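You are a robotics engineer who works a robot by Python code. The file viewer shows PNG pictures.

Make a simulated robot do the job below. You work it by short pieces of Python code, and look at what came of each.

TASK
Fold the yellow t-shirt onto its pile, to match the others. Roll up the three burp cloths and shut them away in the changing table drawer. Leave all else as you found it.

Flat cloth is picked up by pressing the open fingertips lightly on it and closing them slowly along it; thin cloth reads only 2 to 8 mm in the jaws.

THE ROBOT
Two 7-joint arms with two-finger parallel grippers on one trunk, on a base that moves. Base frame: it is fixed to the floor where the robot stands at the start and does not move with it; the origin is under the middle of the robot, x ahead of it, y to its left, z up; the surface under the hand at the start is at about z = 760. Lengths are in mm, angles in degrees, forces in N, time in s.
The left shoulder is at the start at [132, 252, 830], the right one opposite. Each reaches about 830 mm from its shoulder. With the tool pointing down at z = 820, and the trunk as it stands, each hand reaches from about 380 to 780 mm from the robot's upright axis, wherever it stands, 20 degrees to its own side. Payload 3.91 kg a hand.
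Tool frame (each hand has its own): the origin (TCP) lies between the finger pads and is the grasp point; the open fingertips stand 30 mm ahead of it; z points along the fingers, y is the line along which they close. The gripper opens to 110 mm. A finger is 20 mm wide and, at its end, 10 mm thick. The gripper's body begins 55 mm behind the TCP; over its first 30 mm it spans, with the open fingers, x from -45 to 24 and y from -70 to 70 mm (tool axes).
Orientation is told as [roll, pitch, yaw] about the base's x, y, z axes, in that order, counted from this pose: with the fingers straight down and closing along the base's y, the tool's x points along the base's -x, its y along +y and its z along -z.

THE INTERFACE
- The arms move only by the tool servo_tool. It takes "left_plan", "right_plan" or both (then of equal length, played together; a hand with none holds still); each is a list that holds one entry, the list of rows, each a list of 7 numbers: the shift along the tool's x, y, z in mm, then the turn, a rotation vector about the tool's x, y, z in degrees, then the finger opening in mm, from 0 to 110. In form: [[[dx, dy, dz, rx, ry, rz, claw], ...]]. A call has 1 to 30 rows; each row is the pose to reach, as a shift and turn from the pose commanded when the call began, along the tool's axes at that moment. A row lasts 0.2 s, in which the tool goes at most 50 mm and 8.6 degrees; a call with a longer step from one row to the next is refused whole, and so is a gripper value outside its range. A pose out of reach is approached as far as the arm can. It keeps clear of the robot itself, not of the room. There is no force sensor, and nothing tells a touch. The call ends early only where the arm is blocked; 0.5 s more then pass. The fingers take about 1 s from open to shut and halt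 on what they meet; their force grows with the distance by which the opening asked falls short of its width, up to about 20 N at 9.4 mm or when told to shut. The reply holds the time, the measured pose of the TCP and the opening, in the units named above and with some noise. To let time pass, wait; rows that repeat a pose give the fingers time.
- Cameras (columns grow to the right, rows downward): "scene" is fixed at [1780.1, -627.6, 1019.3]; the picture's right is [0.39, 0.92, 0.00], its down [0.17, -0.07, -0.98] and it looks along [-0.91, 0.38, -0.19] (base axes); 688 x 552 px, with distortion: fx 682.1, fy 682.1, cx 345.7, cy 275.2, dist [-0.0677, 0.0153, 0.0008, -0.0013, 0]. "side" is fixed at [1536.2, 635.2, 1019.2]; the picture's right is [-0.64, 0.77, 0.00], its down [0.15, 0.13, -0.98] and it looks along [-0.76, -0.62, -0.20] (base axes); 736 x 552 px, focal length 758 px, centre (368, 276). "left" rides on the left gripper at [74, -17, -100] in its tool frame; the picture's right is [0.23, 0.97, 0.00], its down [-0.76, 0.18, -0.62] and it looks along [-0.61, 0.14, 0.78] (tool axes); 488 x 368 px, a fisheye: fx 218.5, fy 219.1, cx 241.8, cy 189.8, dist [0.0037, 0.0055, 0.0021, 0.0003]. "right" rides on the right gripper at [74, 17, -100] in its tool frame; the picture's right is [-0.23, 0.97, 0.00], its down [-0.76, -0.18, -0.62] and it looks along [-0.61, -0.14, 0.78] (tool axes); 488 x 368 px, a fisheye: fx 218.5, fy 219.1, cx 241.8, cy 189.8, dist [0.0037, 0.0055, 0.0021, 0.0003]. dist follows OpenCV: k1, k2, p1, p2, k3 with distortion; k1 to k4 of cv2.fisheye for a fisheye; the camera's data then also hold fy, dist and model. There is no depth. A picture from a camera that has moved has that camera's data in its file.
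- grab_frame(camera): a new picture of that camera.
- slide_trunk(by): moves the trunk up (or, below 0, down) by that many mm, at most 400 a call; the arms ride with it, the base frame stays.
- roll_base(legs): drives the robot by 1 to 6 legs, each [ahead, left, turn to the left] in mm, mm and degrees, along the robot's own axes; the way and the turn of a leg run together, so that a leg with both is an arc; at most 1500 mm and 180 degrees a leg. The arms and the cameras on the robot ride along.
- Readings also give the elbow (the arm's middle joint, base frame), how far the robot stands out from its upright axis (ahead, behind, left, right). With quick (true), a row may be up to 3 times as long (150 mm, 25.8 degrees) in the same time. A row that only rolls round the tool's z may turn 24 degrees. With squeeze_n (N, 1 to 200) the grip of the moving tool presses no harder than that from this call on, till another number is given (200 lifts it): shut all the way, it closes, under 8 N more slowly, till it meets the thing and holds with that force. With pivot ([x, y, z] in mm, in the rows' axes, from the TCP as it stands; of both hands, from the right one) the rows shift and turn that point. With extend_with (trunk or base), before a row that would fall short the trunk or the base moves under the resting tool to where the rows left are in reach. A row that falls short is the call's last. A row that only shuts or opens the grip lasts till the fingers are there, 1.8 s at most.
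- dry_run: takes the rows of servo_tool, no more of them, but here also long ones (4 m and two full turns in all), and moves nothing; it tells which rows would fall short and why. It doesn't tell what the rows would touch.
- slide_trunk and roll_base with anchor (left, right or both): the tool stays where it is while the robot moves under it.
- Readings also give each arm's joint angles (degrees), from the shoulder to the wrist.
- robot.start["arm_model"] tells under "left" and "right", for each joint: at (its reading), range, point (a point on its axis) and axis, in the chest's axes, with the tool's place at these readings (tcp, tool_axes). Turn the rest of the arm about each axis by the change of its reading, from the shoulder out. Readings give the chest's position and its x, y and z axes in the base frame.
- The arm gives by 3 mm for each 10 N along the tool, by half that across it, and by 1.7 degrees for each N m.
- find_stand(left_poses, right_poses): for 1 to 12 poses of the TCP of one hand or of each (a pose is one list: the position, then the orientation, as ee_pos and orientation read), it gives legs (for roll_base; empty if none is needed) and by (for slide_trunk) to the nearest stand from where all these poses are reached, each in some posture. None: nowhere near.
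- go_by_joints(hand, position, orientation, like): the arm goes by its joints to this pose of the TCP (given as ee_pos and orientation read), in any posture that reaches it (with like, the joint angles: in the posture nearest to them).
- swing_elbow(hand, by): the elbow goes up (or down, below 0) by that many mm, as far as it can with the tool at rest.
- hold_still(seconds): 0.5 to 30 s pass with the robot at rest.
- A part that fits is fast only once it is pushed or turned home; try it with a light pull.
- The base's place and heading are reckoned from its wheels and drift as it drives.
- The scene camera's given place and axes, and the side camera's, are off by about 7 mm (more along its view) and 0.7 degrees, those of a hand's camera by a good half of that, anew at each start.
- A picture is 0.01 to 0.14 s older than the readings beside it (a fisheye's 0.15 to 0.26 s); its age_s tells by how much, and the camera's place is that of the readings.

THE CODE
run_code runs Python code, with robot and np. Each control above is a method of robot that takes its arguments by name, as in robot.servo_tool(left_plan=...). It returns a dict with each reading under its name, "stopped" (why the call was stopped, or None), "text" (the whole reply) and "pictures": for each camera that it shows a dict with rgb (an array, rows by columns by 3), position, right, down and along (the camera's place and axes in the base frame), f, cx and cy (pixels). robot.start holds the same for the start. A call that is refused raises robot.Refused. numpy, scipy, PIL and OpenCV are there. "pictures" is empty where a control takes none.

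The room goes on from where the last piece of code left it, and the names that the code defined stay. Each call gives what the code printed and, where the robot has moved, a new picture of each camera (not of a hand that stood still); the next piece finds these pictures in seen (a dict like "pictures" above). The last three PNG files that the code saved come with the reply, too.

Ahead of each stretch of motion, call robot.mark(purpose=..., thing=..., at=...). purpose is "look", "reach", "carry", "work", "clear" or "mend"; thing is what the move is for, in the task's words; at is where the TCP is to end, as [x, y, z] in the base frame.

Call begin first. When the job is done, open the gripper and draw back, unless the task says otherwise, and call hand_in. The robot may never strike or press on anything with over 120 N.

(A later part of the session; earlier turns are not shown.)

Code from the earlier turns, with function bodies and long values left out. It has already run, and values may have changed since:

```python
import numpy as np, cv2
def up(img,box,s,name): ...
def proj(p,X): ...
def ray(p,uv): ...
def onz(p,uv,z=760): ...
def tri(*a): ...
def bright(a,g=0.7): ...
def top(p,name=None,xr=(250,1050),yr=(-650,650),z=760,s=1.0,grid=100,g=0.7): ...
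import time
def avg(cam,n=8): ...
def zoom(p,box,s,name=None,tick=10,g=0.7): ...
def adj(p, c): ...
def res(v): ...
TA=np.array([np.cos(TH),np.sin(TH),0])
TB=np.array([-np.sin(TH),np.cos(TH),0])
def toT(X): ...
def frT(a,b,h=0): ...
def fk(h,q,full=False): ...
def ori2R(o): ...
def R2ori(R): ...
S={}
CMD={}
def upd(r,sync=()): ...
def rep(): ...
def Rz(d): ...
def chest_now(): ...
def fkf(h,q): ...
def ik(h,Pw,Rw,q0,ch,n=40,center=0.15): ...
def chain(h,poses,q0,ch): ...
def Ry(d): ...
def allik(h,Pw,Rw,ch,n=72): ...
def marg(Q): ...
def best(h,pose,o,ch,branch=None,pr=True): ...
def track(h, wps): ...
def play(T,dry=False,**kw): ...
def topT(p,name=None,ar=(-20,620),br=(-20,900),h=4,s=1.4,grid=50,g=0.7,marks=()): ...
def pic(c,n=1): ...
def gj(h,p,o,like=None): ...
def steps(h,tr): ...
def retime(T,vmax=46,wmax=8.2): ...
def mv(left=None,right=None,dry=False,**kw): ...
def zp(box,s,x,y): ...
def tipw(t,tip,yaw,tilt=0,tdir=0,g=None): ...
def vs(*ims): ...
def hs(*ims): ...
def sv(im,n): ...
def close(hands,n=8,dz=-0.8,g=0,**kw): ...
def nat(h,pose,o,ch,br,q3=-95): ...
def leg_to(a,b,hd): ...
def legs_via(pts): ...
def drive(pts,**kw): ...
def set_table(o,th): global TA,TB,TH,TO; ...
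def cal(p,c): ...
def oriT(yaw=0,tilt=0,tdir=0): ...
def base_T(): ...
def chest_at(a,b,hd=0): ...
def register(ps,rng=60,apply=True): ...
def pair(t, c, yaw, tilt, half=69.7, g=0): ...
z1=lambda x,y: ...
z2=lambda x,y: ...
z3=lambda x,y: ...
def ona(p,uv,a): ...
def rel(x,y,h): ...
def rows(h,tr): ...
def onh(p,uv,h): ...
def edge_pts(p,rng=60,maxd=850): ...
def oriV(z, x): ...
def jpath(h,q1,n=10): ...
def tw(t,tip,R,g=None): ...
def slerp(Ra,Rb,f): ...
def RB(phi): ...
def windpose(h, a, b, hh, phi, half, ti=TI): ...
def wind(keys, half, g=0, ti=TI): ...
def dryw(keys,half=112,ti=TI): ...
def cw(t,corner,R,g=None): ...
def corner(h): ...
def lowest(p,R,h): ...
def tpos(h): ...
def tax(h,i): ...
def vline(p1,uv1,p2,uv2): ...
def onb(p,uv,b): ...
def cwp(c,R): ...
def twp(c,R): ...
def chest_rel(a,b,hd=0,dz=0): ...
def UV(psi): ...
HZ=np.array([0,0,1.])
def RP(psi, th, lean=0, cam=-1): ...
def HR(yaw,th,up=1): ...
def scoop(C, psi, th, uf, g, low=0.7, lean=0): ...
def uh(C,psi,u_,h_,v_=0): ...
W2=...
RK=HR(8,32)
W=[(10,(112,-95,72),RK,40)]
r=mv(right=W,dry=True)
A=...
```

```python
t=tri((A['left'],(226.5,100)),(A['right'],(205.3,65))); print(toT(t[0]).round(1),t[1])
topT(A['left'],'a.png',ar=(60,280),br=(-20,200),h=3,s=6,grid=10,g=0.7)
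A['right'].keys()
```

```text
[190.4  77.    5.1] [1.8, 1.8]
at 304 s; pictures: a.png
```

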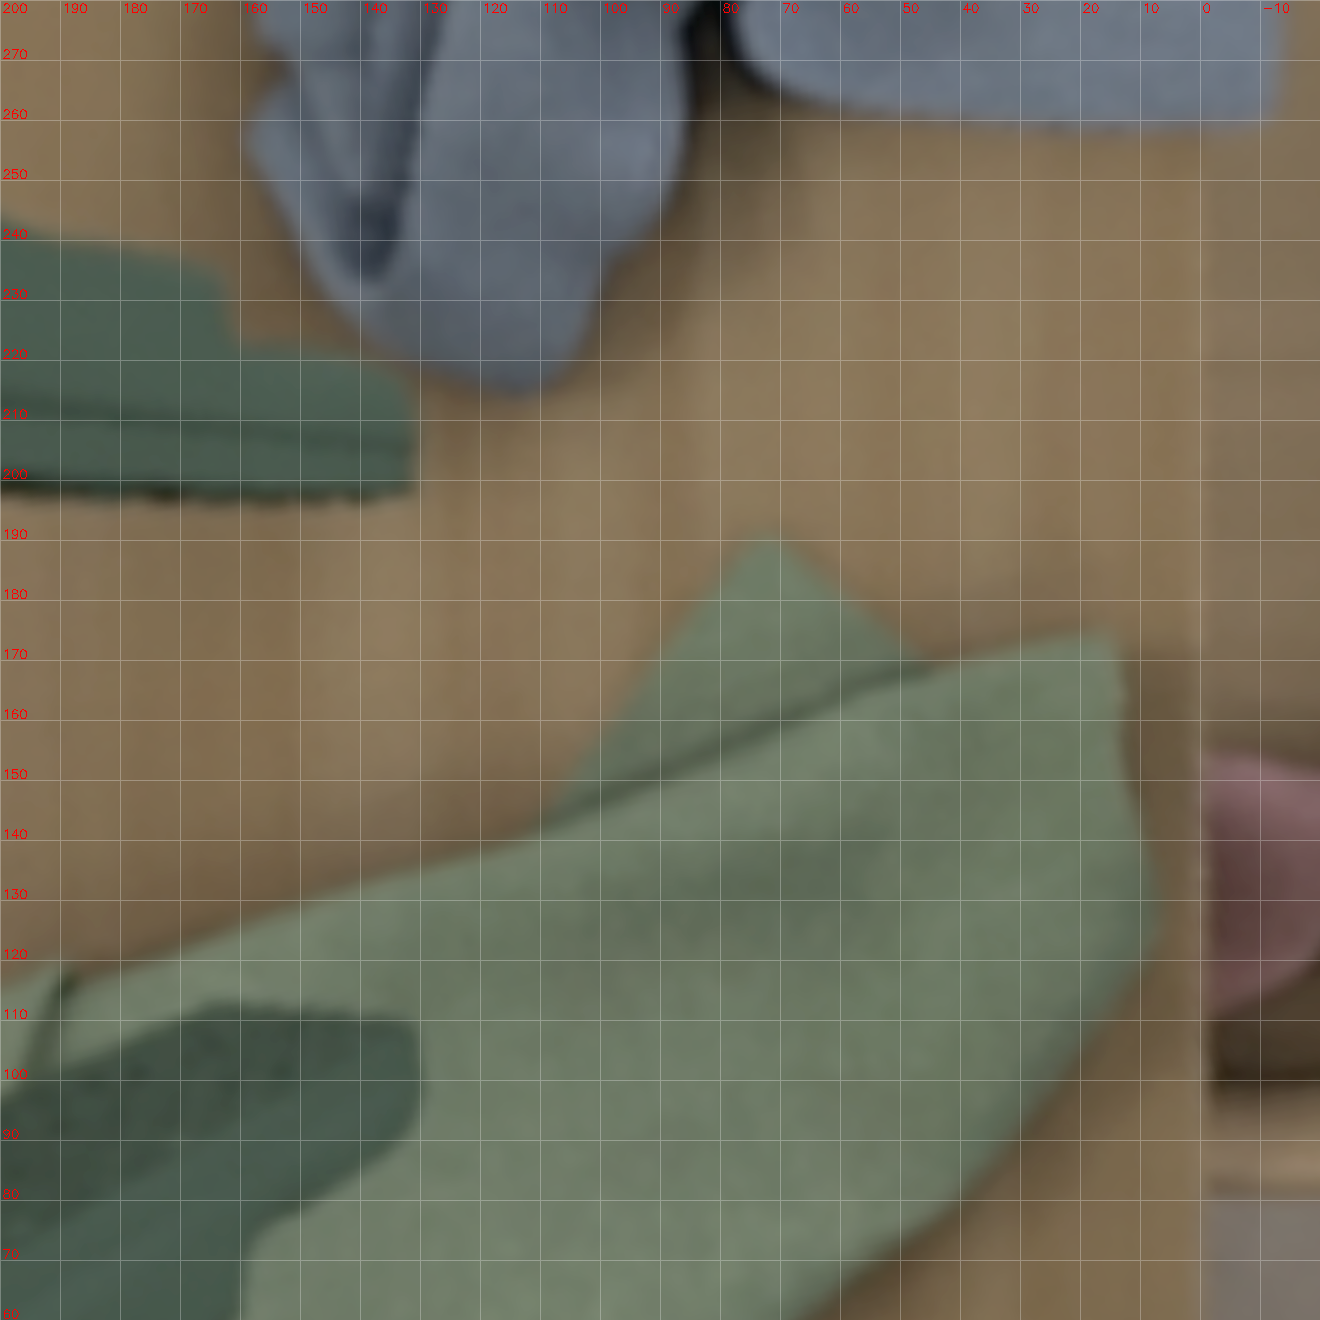

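```python
RK2=oriT(21.6,0,0); K_=(169.5,76.5)
W=[tw(6,(168,88,55),slerp(CMD['left'][1],RK2,0.75),42),tw(9,(K_[0]+2,K_[1],16),RK2,42),tw(12,(K_[0],K_[1],-0.3),RK2,42)]
r=mv(left=W,dry=True)
if 'every row' in r['text']:
    robot.mark(purpose='reach',thing='green burp cloth',at=frT(*W[-1][1]).tolist())
    mv(left=W); print(toT(S['left_ee_pos']))
    close(['left'],n=4); rep()
    A={c:pic(c,4) for c in ['left','scene','right']}
    sv(hs(zoom(A['left'],(160,70,330,230),5,tick=10),zoom(A['right'],(150,20,310,180),5,tick=10)),'a.png')
```

```text
left rows 13 max step 17.3 mm 7.9 deg
every row is in reach
[169.3  76.1  33.4]
left T [169.2  75.6  33.4] cmd [169.5  76.5  28.9] ori [-0.1, -0.3, 22.6] open 3.2 q [87, 32, -77, 97, 65, -90, 84] elb [  5. 337. 234.]
right T [109.7 -92.7  71.5] cmd [112. -95.  72.] ori [-58.5, 4.7, 174.2] open 39.5 q [112, 38, -123, 113, 38, -1, -62] elb [  12. -504.  340.]
t 318.0 stopped None base [159.2, -659.4, 1.0] chest [205.3, -658.0, 1146.5] trunk [-401.0, 114.0] out [542.0, 291.0, 472.0, 515.0]
at 318 s; pictures: scene, left, side, a.png
```

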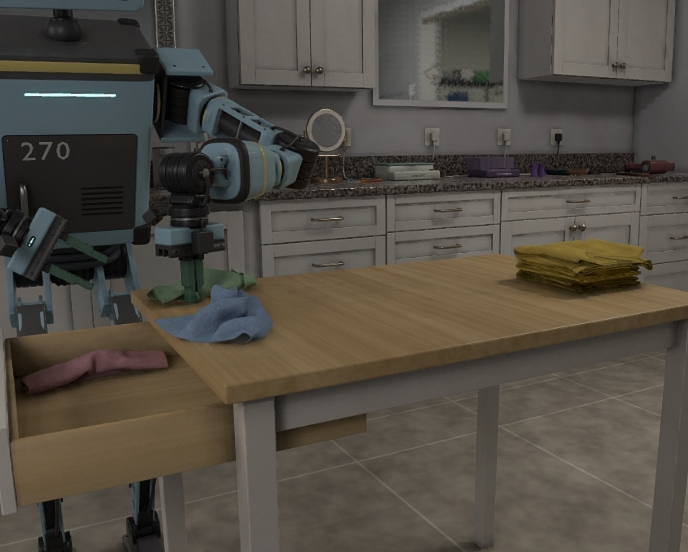

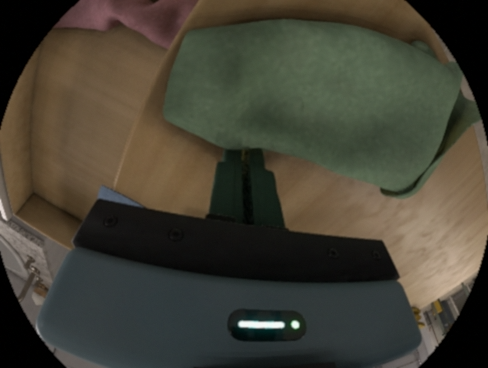

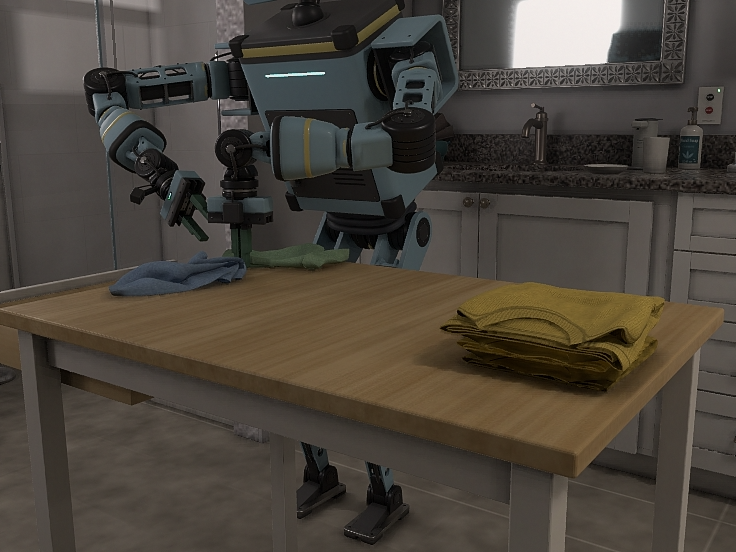

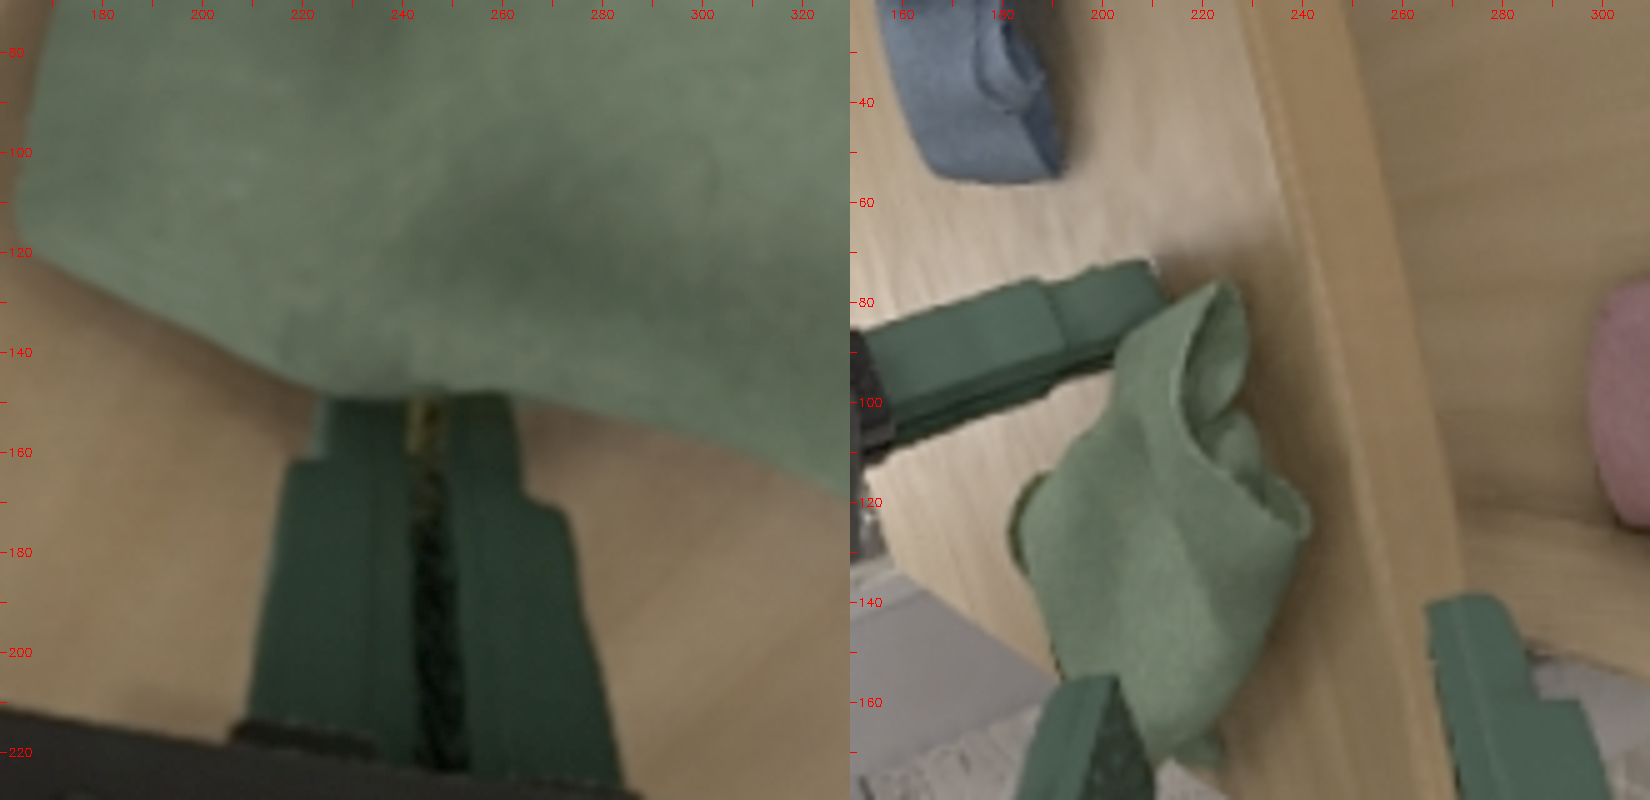

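```python
RHg=oriT(80,45,-70)
Wl=[tw(3,(163,80,45),RK2,0),tw(8,(125,110,200),slerp(RK2,RHg,0.45),0),tw(16,(140,125,430),RHg,0)]
Wr=[(8,(105,-120,130),HR(10,15),44)]
r=mv(left=Wl,right=Wr,dry=True)
if 'every row' in r['text']:
    robot.mark(purpose='carry',thing='green burp cloth',at=frT(*Wl[-1][1]).tolist())
    mv(left=Wl,right=Wr); rep()
    A={c:pic(c,4) for c in ['left','scene','right','side']}
    sv(hs(zoom(A['scene'],(110,20,310,310),4,tick=10),zoom(A['side'],(150,0,370,290),4,tick=10)),'a.png')
```

```text
left rows 17 max step 33.4 mm 7.7 deg
right rows 17 max step 9.6 mm 2.4 deg
every row is in reach
left T [131.3 144.8 452.6] cmd [132.7 144.9 451.2] ori [-26.6, 37.8, 71.8] open 3.2 q [108, 54, -39, 111, 111, -89, 143] elb [-47. 446. 370.]
right T [ 104.  -119.   129.7] cmd [ 105. -120.  130.] ori [-75.4, 2.6, 171.5] open 44.4 q [106, 50, -115, 117, 39, 12, -67] elb [ -28. -551.  320.]
t 321.8 stopped None base [159.2, -659.4, 1.0] chest [206.7, -658.9, 1147.5] trunk [-401.0, 114.0] out [507.0, 290.0, 592.0, 563.0]
at 324 s; pictures: scene, right, left, side, a.png
```

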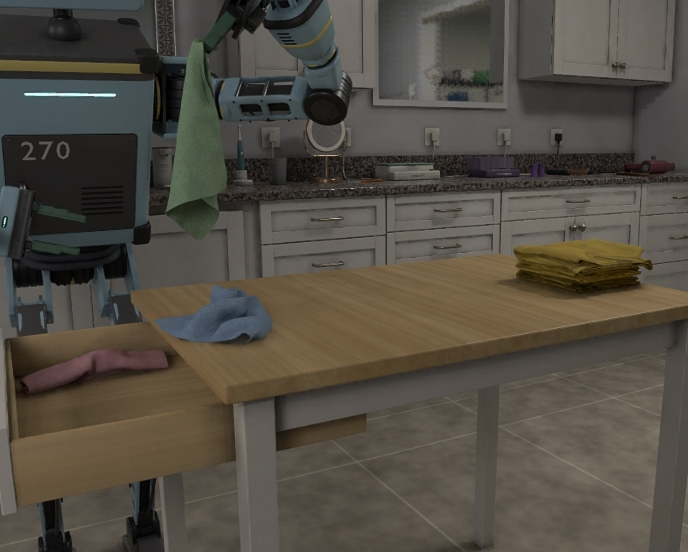

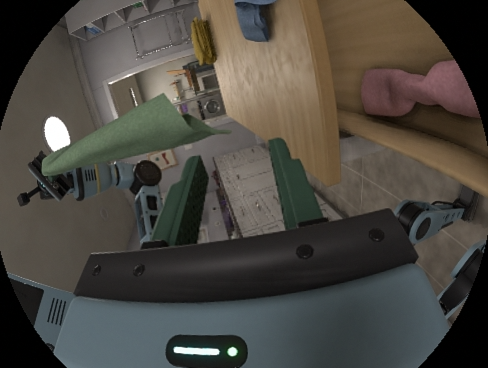

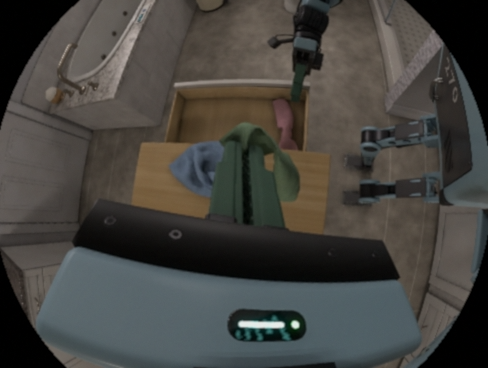

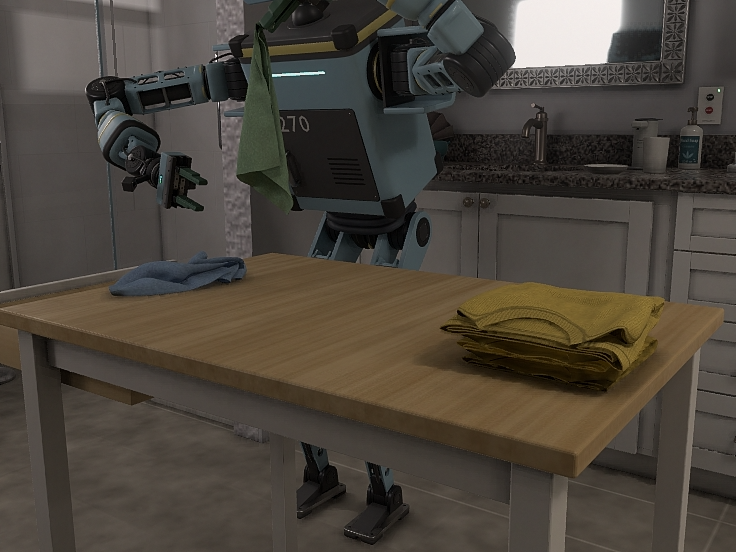

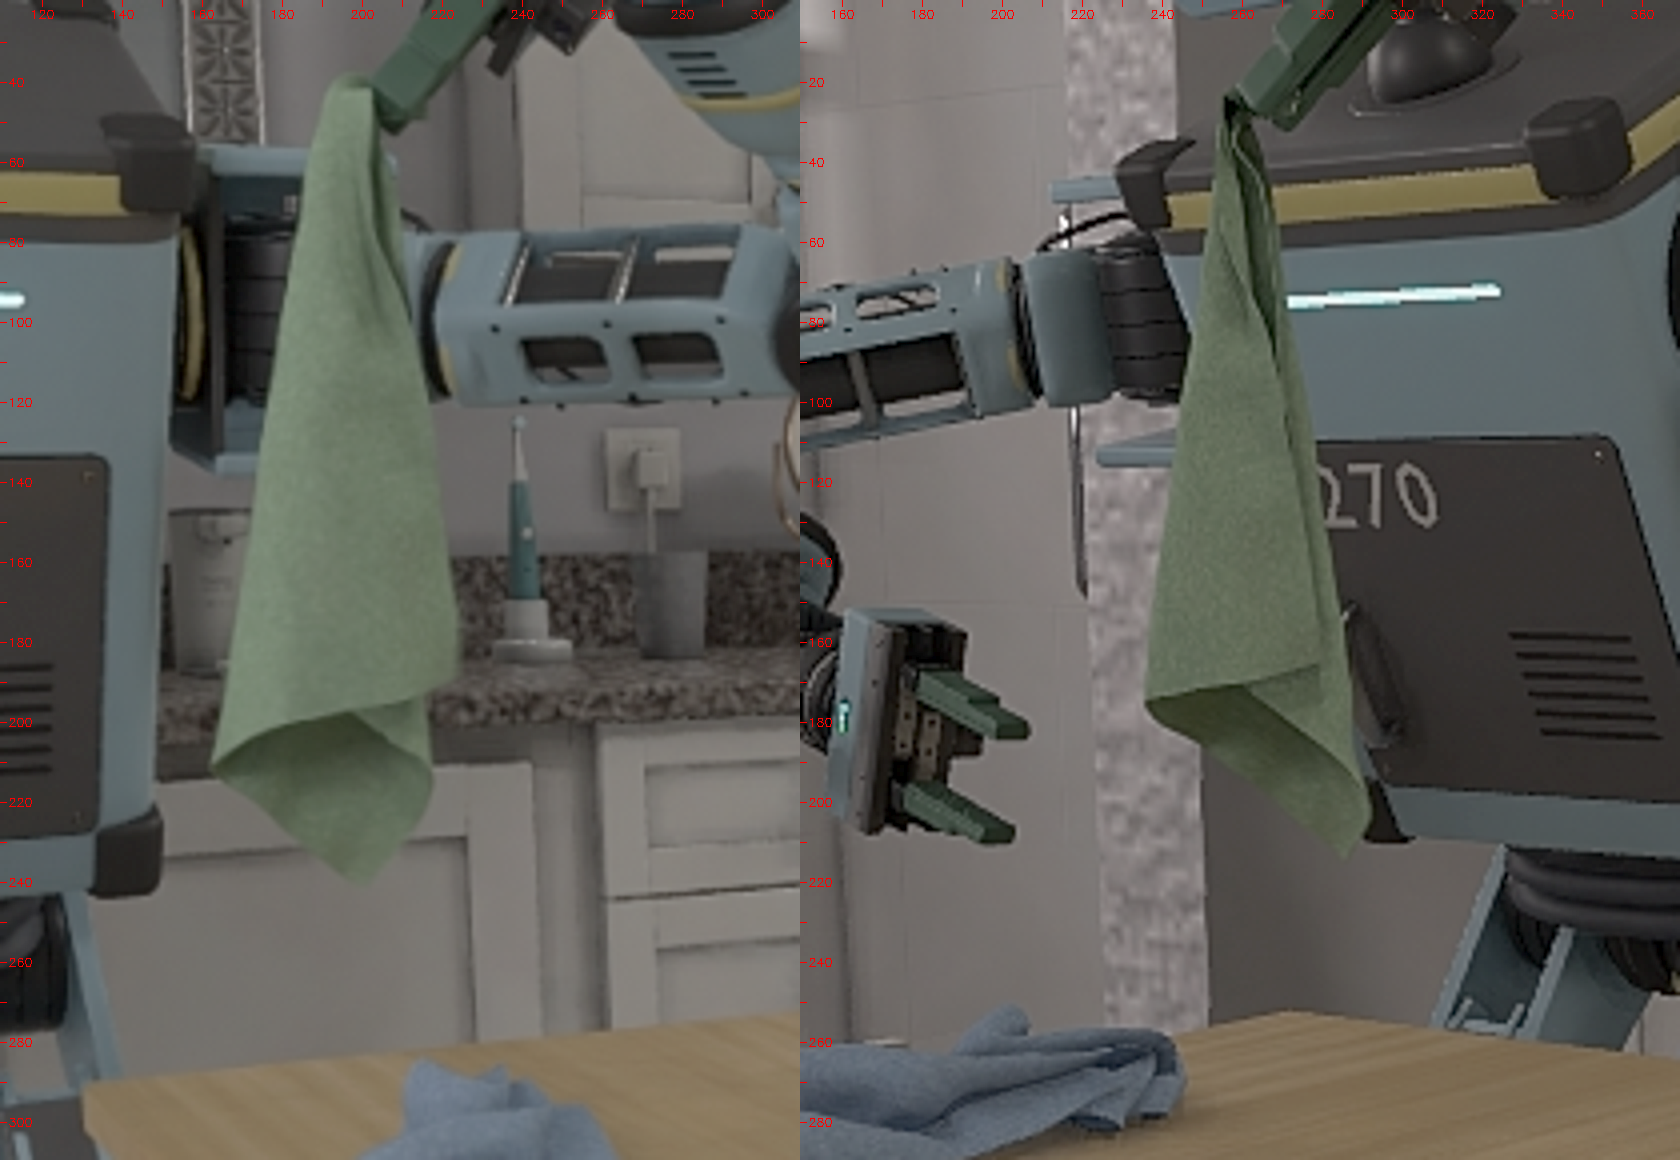

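```python
A={c:pic(c,8) for c in ['left','scene','right','side']}
sv(hs(zoom(A['scene'],(155,140,235,250),8,tick=10),zoom(A['side'],(225,115,305,225),8,tick=10),zoom(A['right'],(130,70,240,180),8,tick=10)),'a.png')
def T3(*a):
    X,e=tri(*a); return toT(X).round(1),e
top=toT(frT(140,125,430))
for nm,a_,b_ in [('K3',(224,189),(279,165)),('bot',(199,240),(286,214)),('fold',(163,212),(236,175))]:
    X,e=T3((A['scene'],a_),(A['side'],b_)); print(nm,X,e,np.linalg.norm(X-top).round(),proj(A['right'],frT(*X)).round(1))
```

```text
K3 [138.4 150.  190.4] [0.0, 0.0] 241.0 [168.2 113.4]
bot [ 83.4 115.4  95.7] [0.8, 0.8] 339.0 [232.9 130.6]
fold [138.2  41.  162.5] [6.3, 6.3] 280.0 [180.4 114.4]
at 327 s; pictures: none, as the robot has not moved
```

```python
sv(hs(zoom(A['scene'],(155,140,235,250),7,tick=10),zoom(A['side'],(225,115,305,225),7,tick=10),zoom(A['right'],(130,70,240,180),7,tick=10)),'a.png')
zoom(A['left'],(190,100,330,240),7,'b.png',tick=10)
print(proj(A['left'],frT(138.4,150,190.4)),proj(A['left'],frT(83,115,96)))
```

```text
[268.8 202.4] [299.2 190.6]
at 327 s; pictures: a.png, b.png
```

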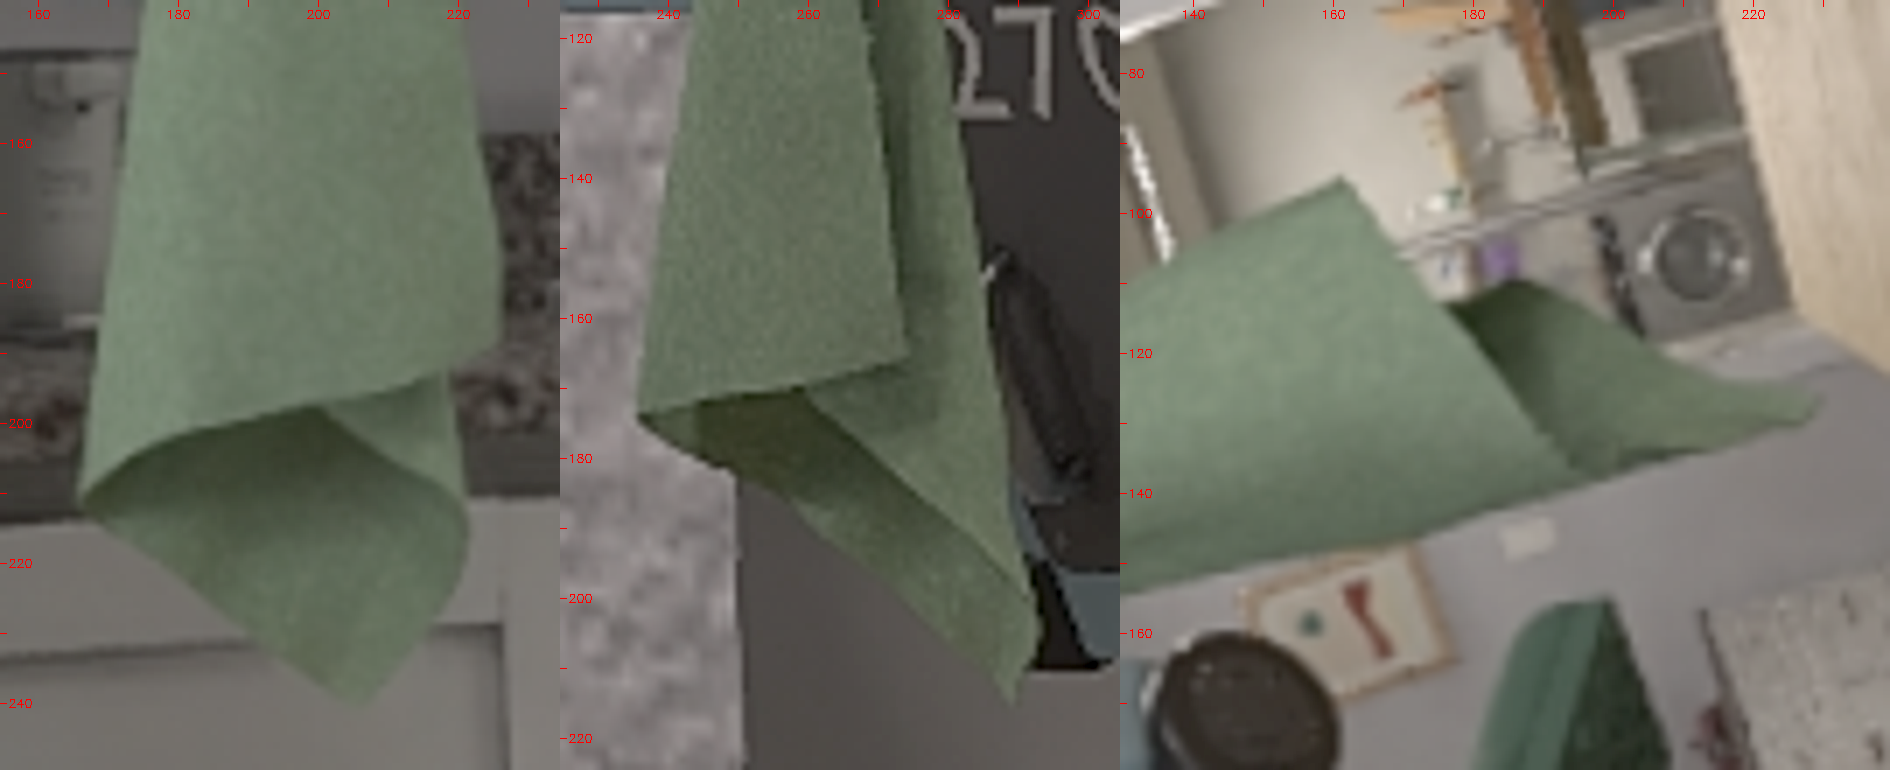

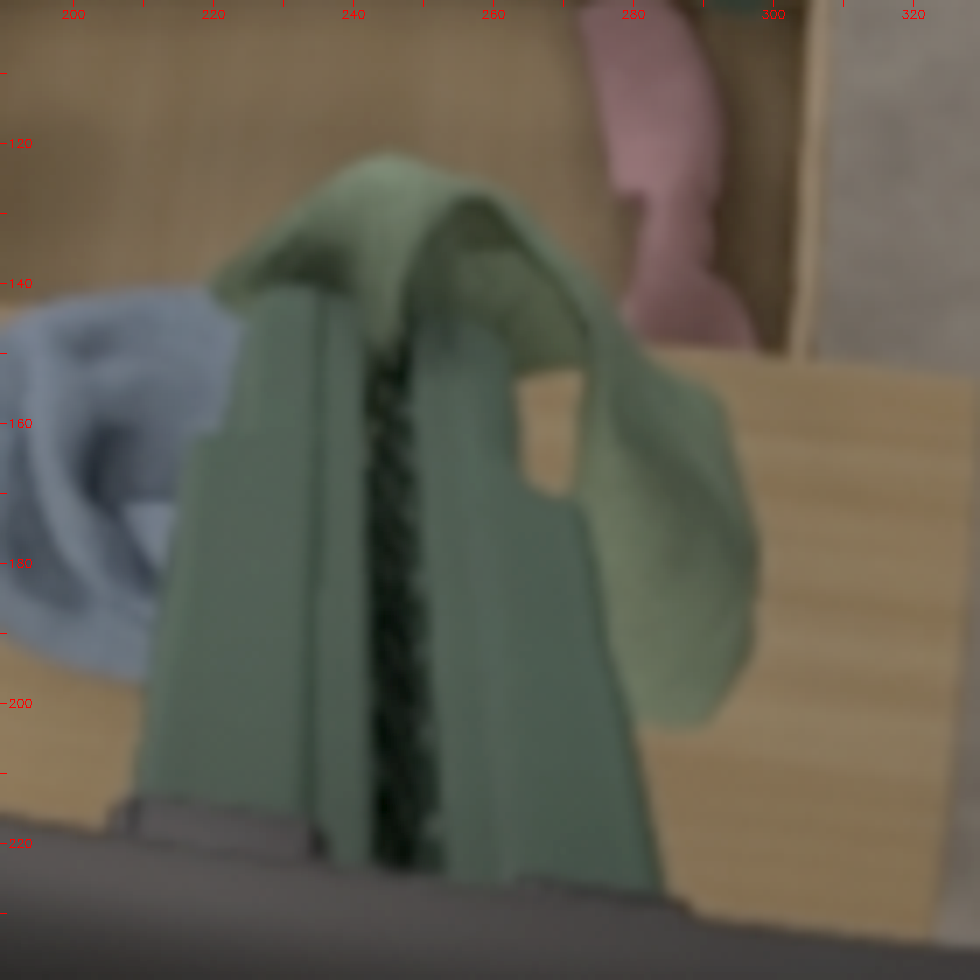

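```python
def rollT(h,deg,n,g=None):
    p,R,g0=CMD[h]; f=np.arange(1,n+1)/n; f=f-np.sin(2*np.pi*f)/(2*np.pi)*0.55
    return [(p,R@Rz(deg*x),g0 if g is None else g) for x in f]
def RA(az,el,roll=0):
    # fingers toward azimuth az (table axes), elevation el; camera up
    z=[np.cos(np.radians(az))*np.cos(np.radians(el)),np.sin(np.radians(az))*np.cos(np.radians(el)),np.sin(np.radians(el))]
    return oriV(z,[0,0,1])@Rz(roll)
Tl=rollT('left',195,15)
Tr=retime({'right':track('right',[tw(15,(140,-25,160),RA(92,12),44)])})['right']; print(len(Tr))
Tl=rollT('left',195,len(Tr))
r=play({'left':list(Tl),'right':list(Tr)},dry=True)
if 'every row' in r['text']:
    robot.mark(purpose='reach',thing='green burp cloth',at=frT(140,90,190).tolist())
    play({'left':Tl,'right':Tr}); rep()
    time.sleep(2.5)
    A={c:pic(c,4) for c in ['left','scene','right','side']}
    sv(hs(zoom(A['scene'],(110,20,310,290),4,tick=10),zoom(A['side'],(150,0,370,270),4,tick=10)),'a.png')
```

```text
15
left rows 15 max step 0.0 mm 20.1 deg
right rows 15 max step 6.8 mm 7.3 deg
every row is in reach
left T [131.6 144.8 452.9] cmd [132.7 144.9 451.2] ori [35.2, -30.1, -123.8] open 3.0 q [101, 46, -25, 111, 105, -98, -49] elb [-20. 418. 336.]
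right T [140.  -53.3 152.9] cmd [141.  -54.3 153.8] ori [177.7, 78.0, 90.8] open 44.4 q [81, 34, -86, 91, 8, 42, -130] elb [ -21. -478.  212.]
t 330.1 stopped None base [159.1, -659.4, 1.0] chest [206.3, -658.1, 1146.2] trunk [-401.0, 114.0] out [528.0, 291.0, 563.0, 484.0]
at 334 s; pictures: scene, right, left, side, a.png
```

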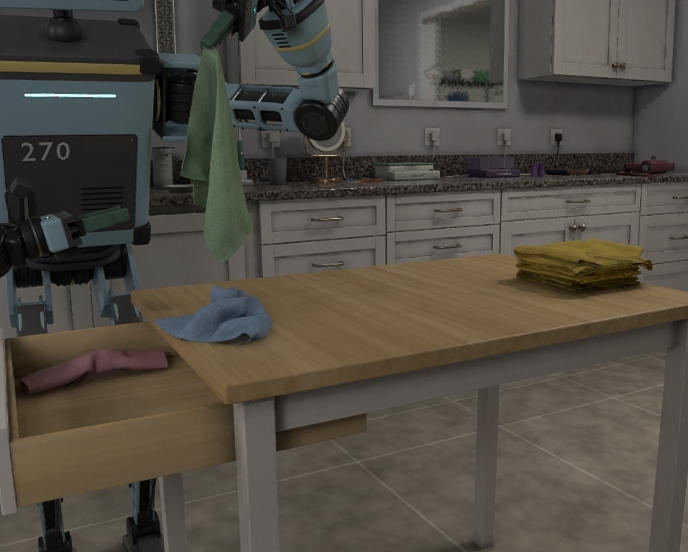

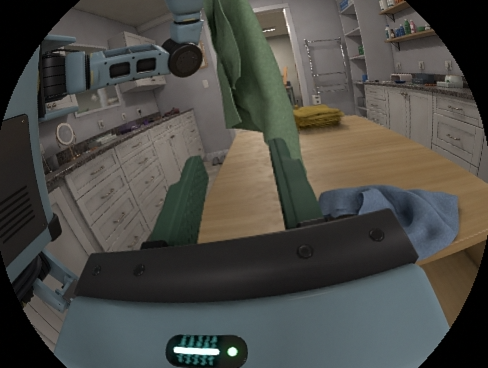

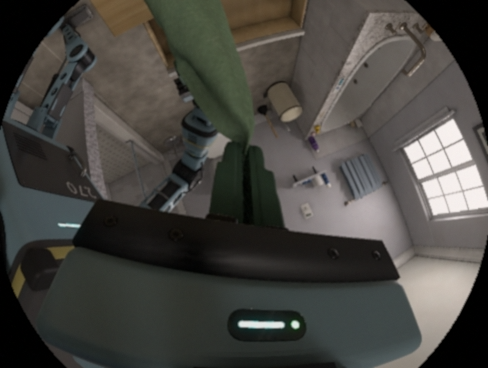

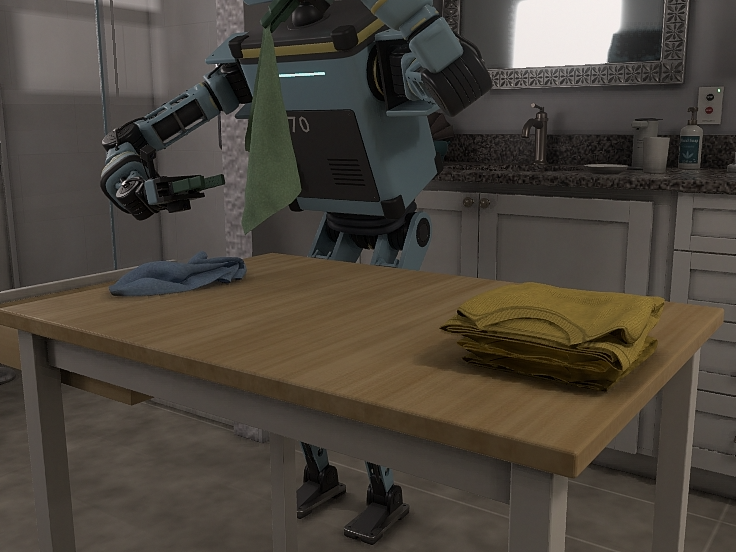

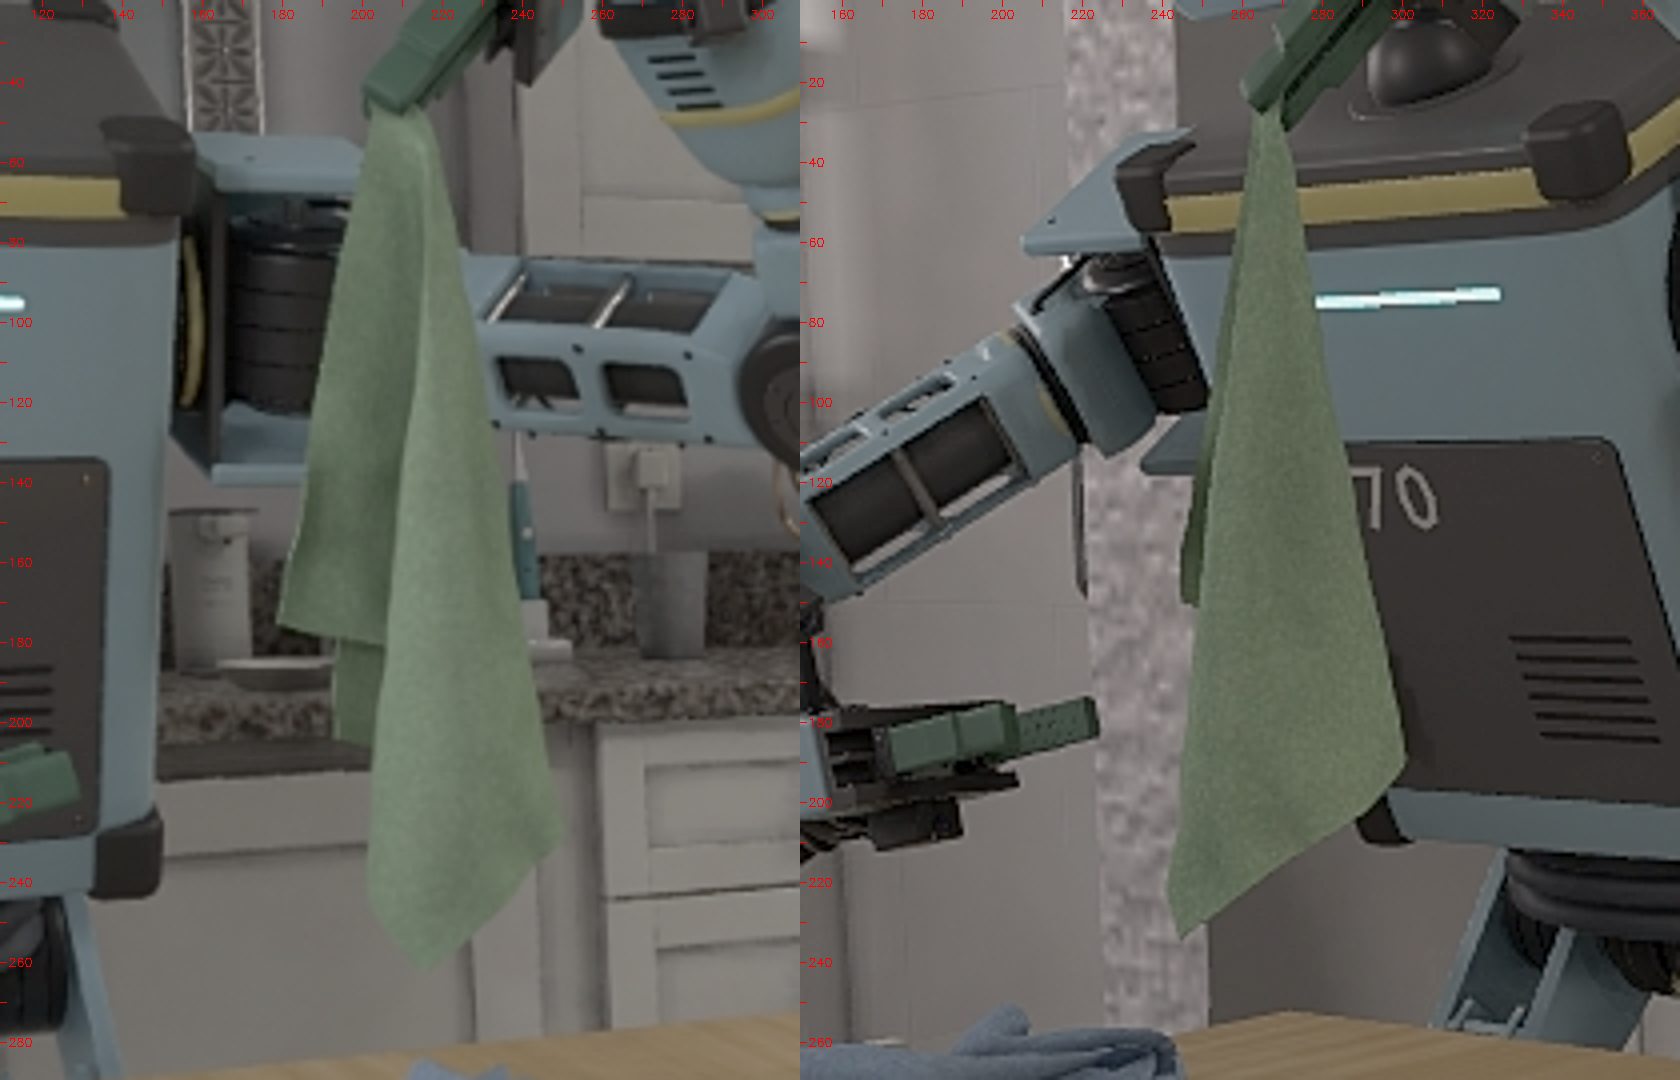

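```python
A={c:pic(c,6) for c in ['scene','right','side']}
sv(hs(zoom(A['scene'],(170,120,240,220),8,tick=10),zoom(A['side'],(230,100,280,200),8,tick=10),zoom(A['right'],(200,50,310,150),8,tick=10)),'a.png')
X,e=T3((A['scene'],(179,175.3)),(A['side'],(244.7,150))); print(X,e,np.linalg.norm(X-top),proj(A['right'],frT(*X)))
```

```text
[142.7  70.8 216.5] [0.7, 0.7] 220.28885582343926 [240.7  78. ]
at 334 s; pictures: a.png
```

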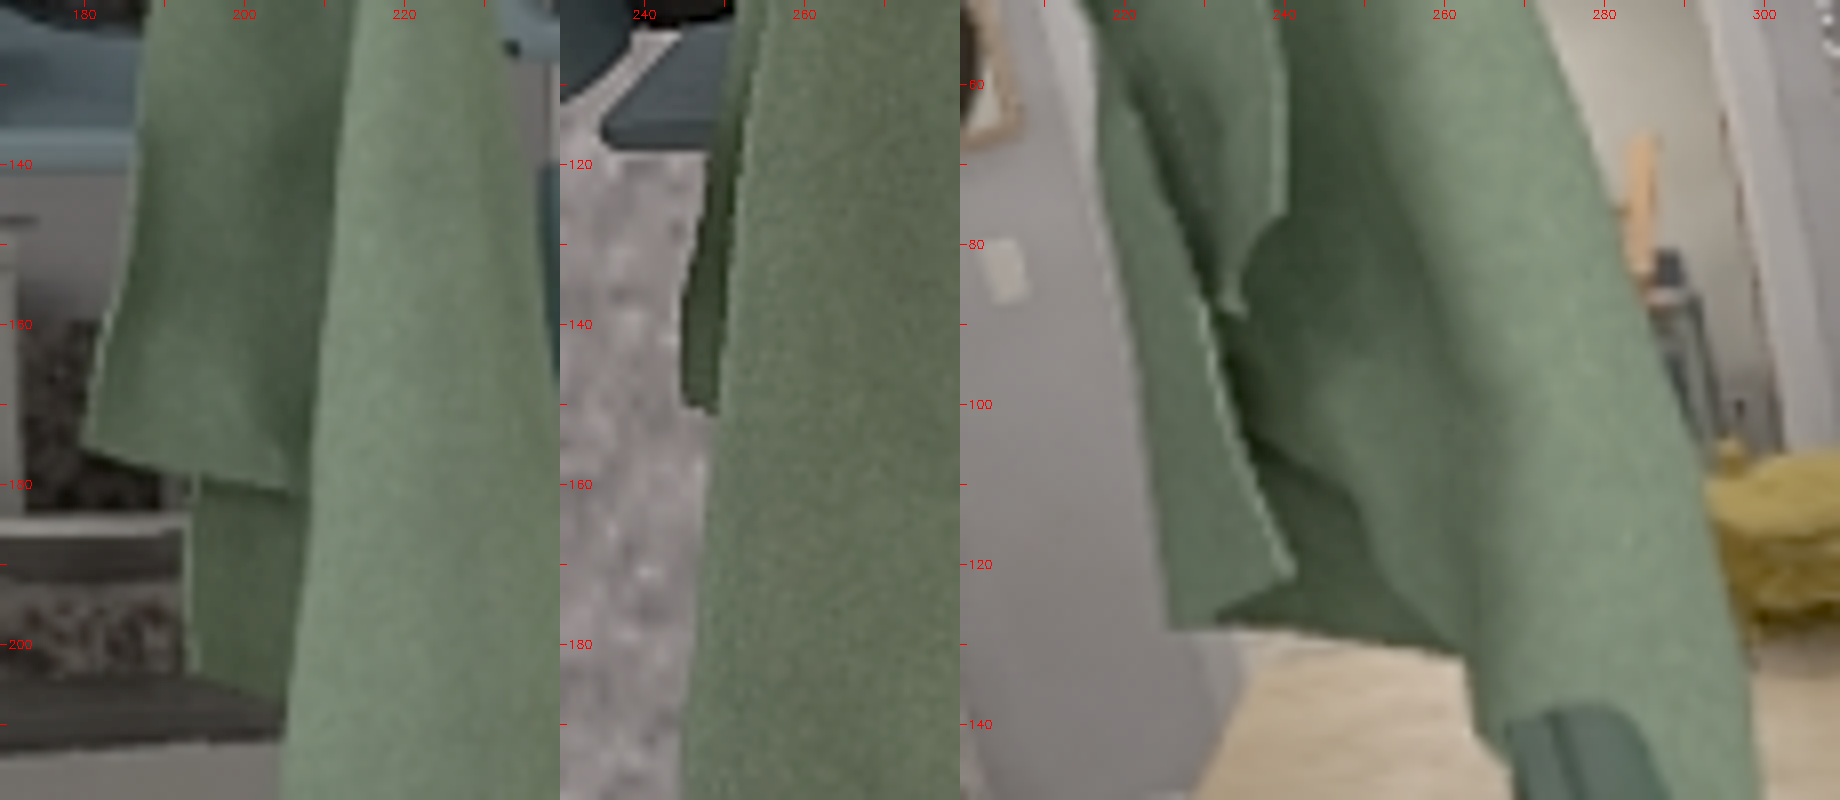

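```python
X,e=T3((A['scene'],(179.3,175.5)),(A['side'],(244.7,150)),(A['right'],(240.5,76.3))); print(X,e)
print(T3((A['scene'],(193,204)),(A['right'],(241,121))), T3((A['scene'],(206,181)),(A['right'],(235,89))))
RG4=RA(98,32); z_=np.stack([TA,TB,HZ],1).T@RG4[:,2]; tip=X+23*z_; print(tip)
W=[tw(4,tuple(tip-62*z_),slerp(CMD['right'][1],RG4,0.85),40),tw(8,tuple(tip),RG4,34),tw(9,tuple(tip),RG4,0)]
r=mv(right=W,dry=True)
if 'every row' in r['text']:
    robot.mark(purpose='reach',thing='green burp cloth',at=frT(*W[-1][1]).tolist())
    mv(right=W); rep()
    A={c:pic(c,3) for c in ['scene','right','side']}
    sv(hs(zoom(A['scene'],(140,120,250,230),6,tick=10),zoom(A['side'],(200,100,290,210),6,tick=10),zoom(A['right'],(190,80,300,190),6,tick=10)),'a.png')
```

```text
[143.   71.1 217. ] [0.2, 1.2, 1.4]
(array([129.9,  95.8, 166.9]), [0.6, 0.6]) (array([128.7, 121.1, 206. ]), [0.8, 0.8])
[140.3  90.4 229.2]
right rows 9 max step 21.2 mm 5.5 deg
every row is in reach
left T [131.4 144.9 452.7] cmd [132.7 144.9 451.2] ori [35.2, -30.2, -123.6] open 3.0 q [101, 46, -25, 111, 105, -98, -49] elb [-19. 419. 339.]
right T [142.   66.7 214.5] cmd [143.8  65.2 213.3] ori [-180.0, 58.3, 98.9] open 1.9 q [78, 11, -79, 74, 13, 52, -133] elb [   5. -346.  172.]
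t 336.7 stopped None base [159.2, -659.4, 1.0] chest [205.8, -658.2, 1145.8] trunk [-401.0, 114.0] out [544.0, 291.0, 564.0, 356.0]
at 337 s; pictures: scene, right, side, a.png
```

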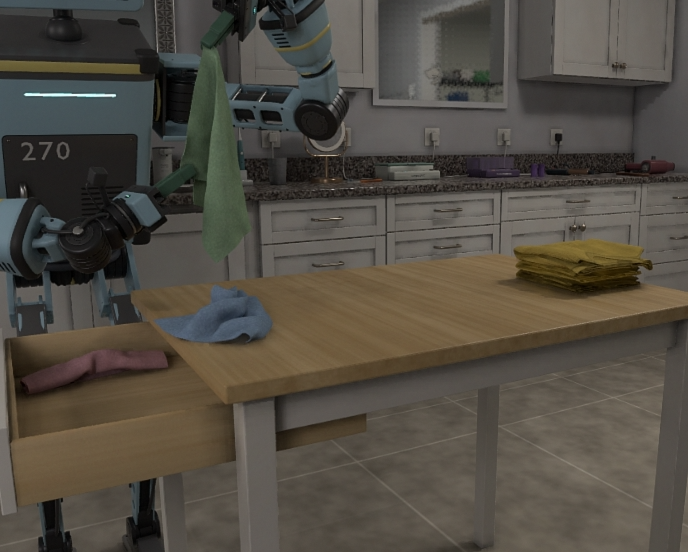

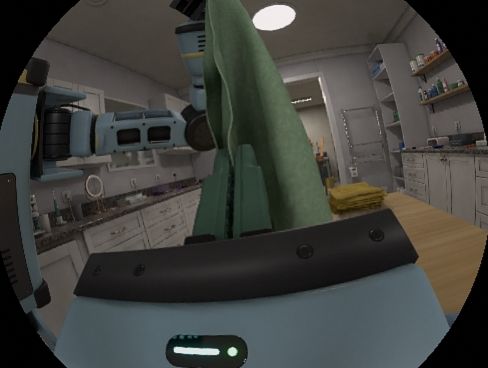

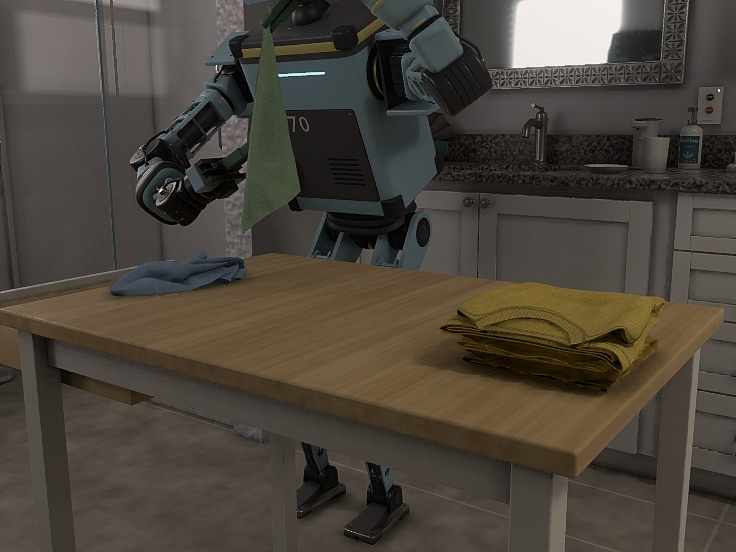

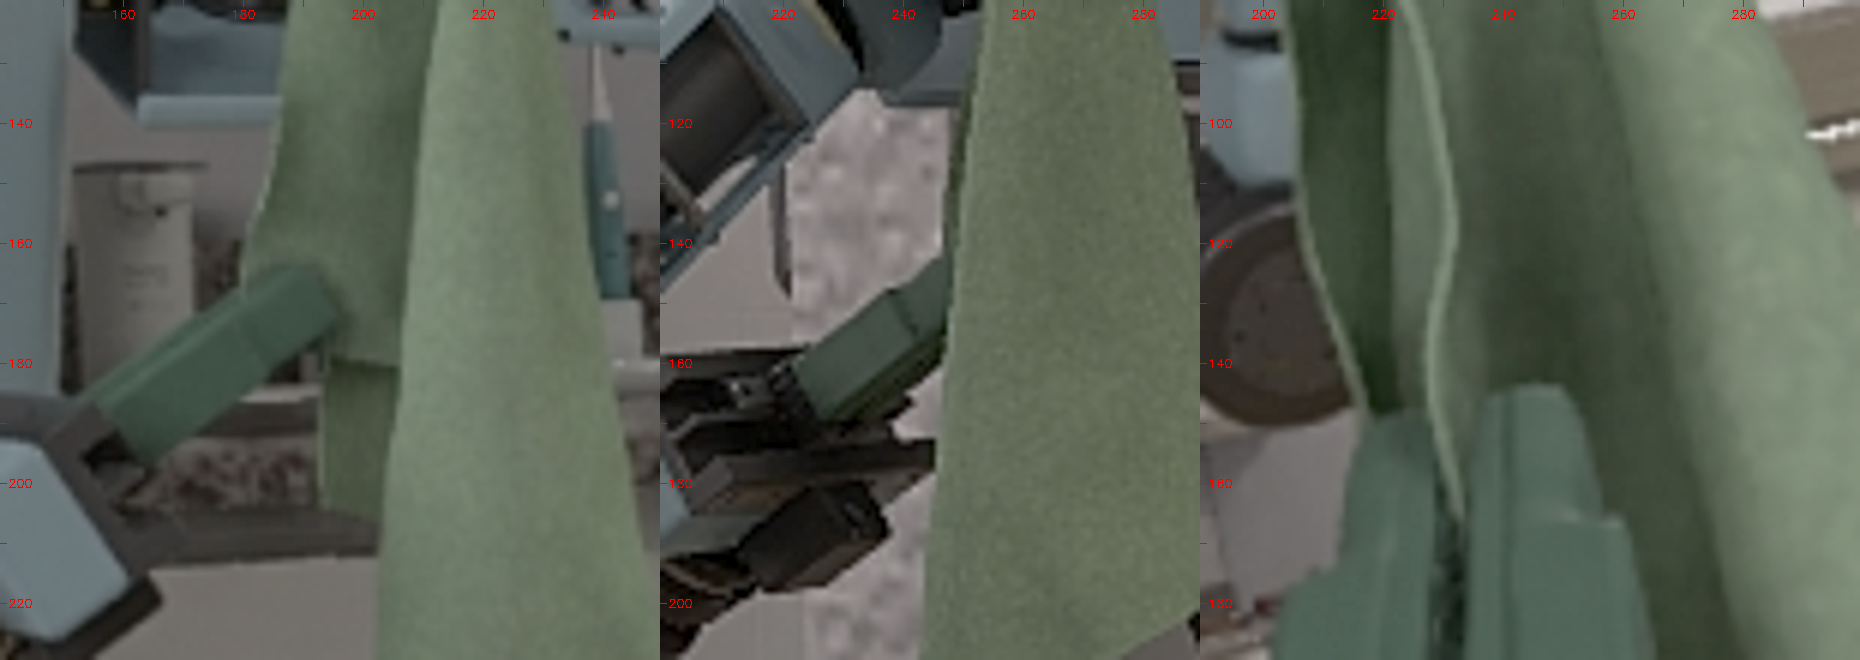

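```python
RLc=CMD['left'][1]
RHr=RP(0,-32,14,cam=1)
Wl=[tw(7,(168,132,385),RLc,0),tw(13,(185,104,319),RLc,0),tw(18,(190,40,243),RLc,0),tw(20,(190,42,240),RLc,36),tw(24,(190,135,255),RLc,40)]
Wr=[tw(7,(168,-48,305),RA(92,-18),0),tw(13,(185,-74,398),slerp(RA(92,-30),RHr,0.55),0),tw(18,(190,-60,415),RHr,0)]
r=mv(left=Wl,right=Wr,dry=True)
T=retime({'left':track('left',Wl),'right':track('right',Wr)})
print([int(np.linalg.norm((a[0]+30*a[1][:,2])-(b[0]+30*b[1][:,2]))) for a,b in zip(T['left'],T['right'])])
ch=chest_now(); print(nat('right',Wr[-1][1],RHr,ch,'+',-70))
RLg=RA(-90,32); print(nat('left',twp((190,15,205),RLg),RLg,ch,'+',-70),nat('left',twp((190,110,170),RA(-85,15)),RA(-85,15),ch,'+',-70))
```

```text
left rows 24 max step 31.4 mm 0.0 deg
right rows 24 max step 31.3 mm 7.7 deg
every row is in reach
[196, 190, 187, 188, 192, 196, 196, 192, 188, 186, 187, 191, 194, 194, 191, 191, 195, 198, 201, 202, 208, 222, 240, 252]
([134, 19, -71, 102, -99, 93, -11], 22)
([72, 37, -71, 78, 13, 68, -127], 45) ([73, 53, -71, 82, 5, 65, -121], 49)
at 337 s; pictures: scene, side
```

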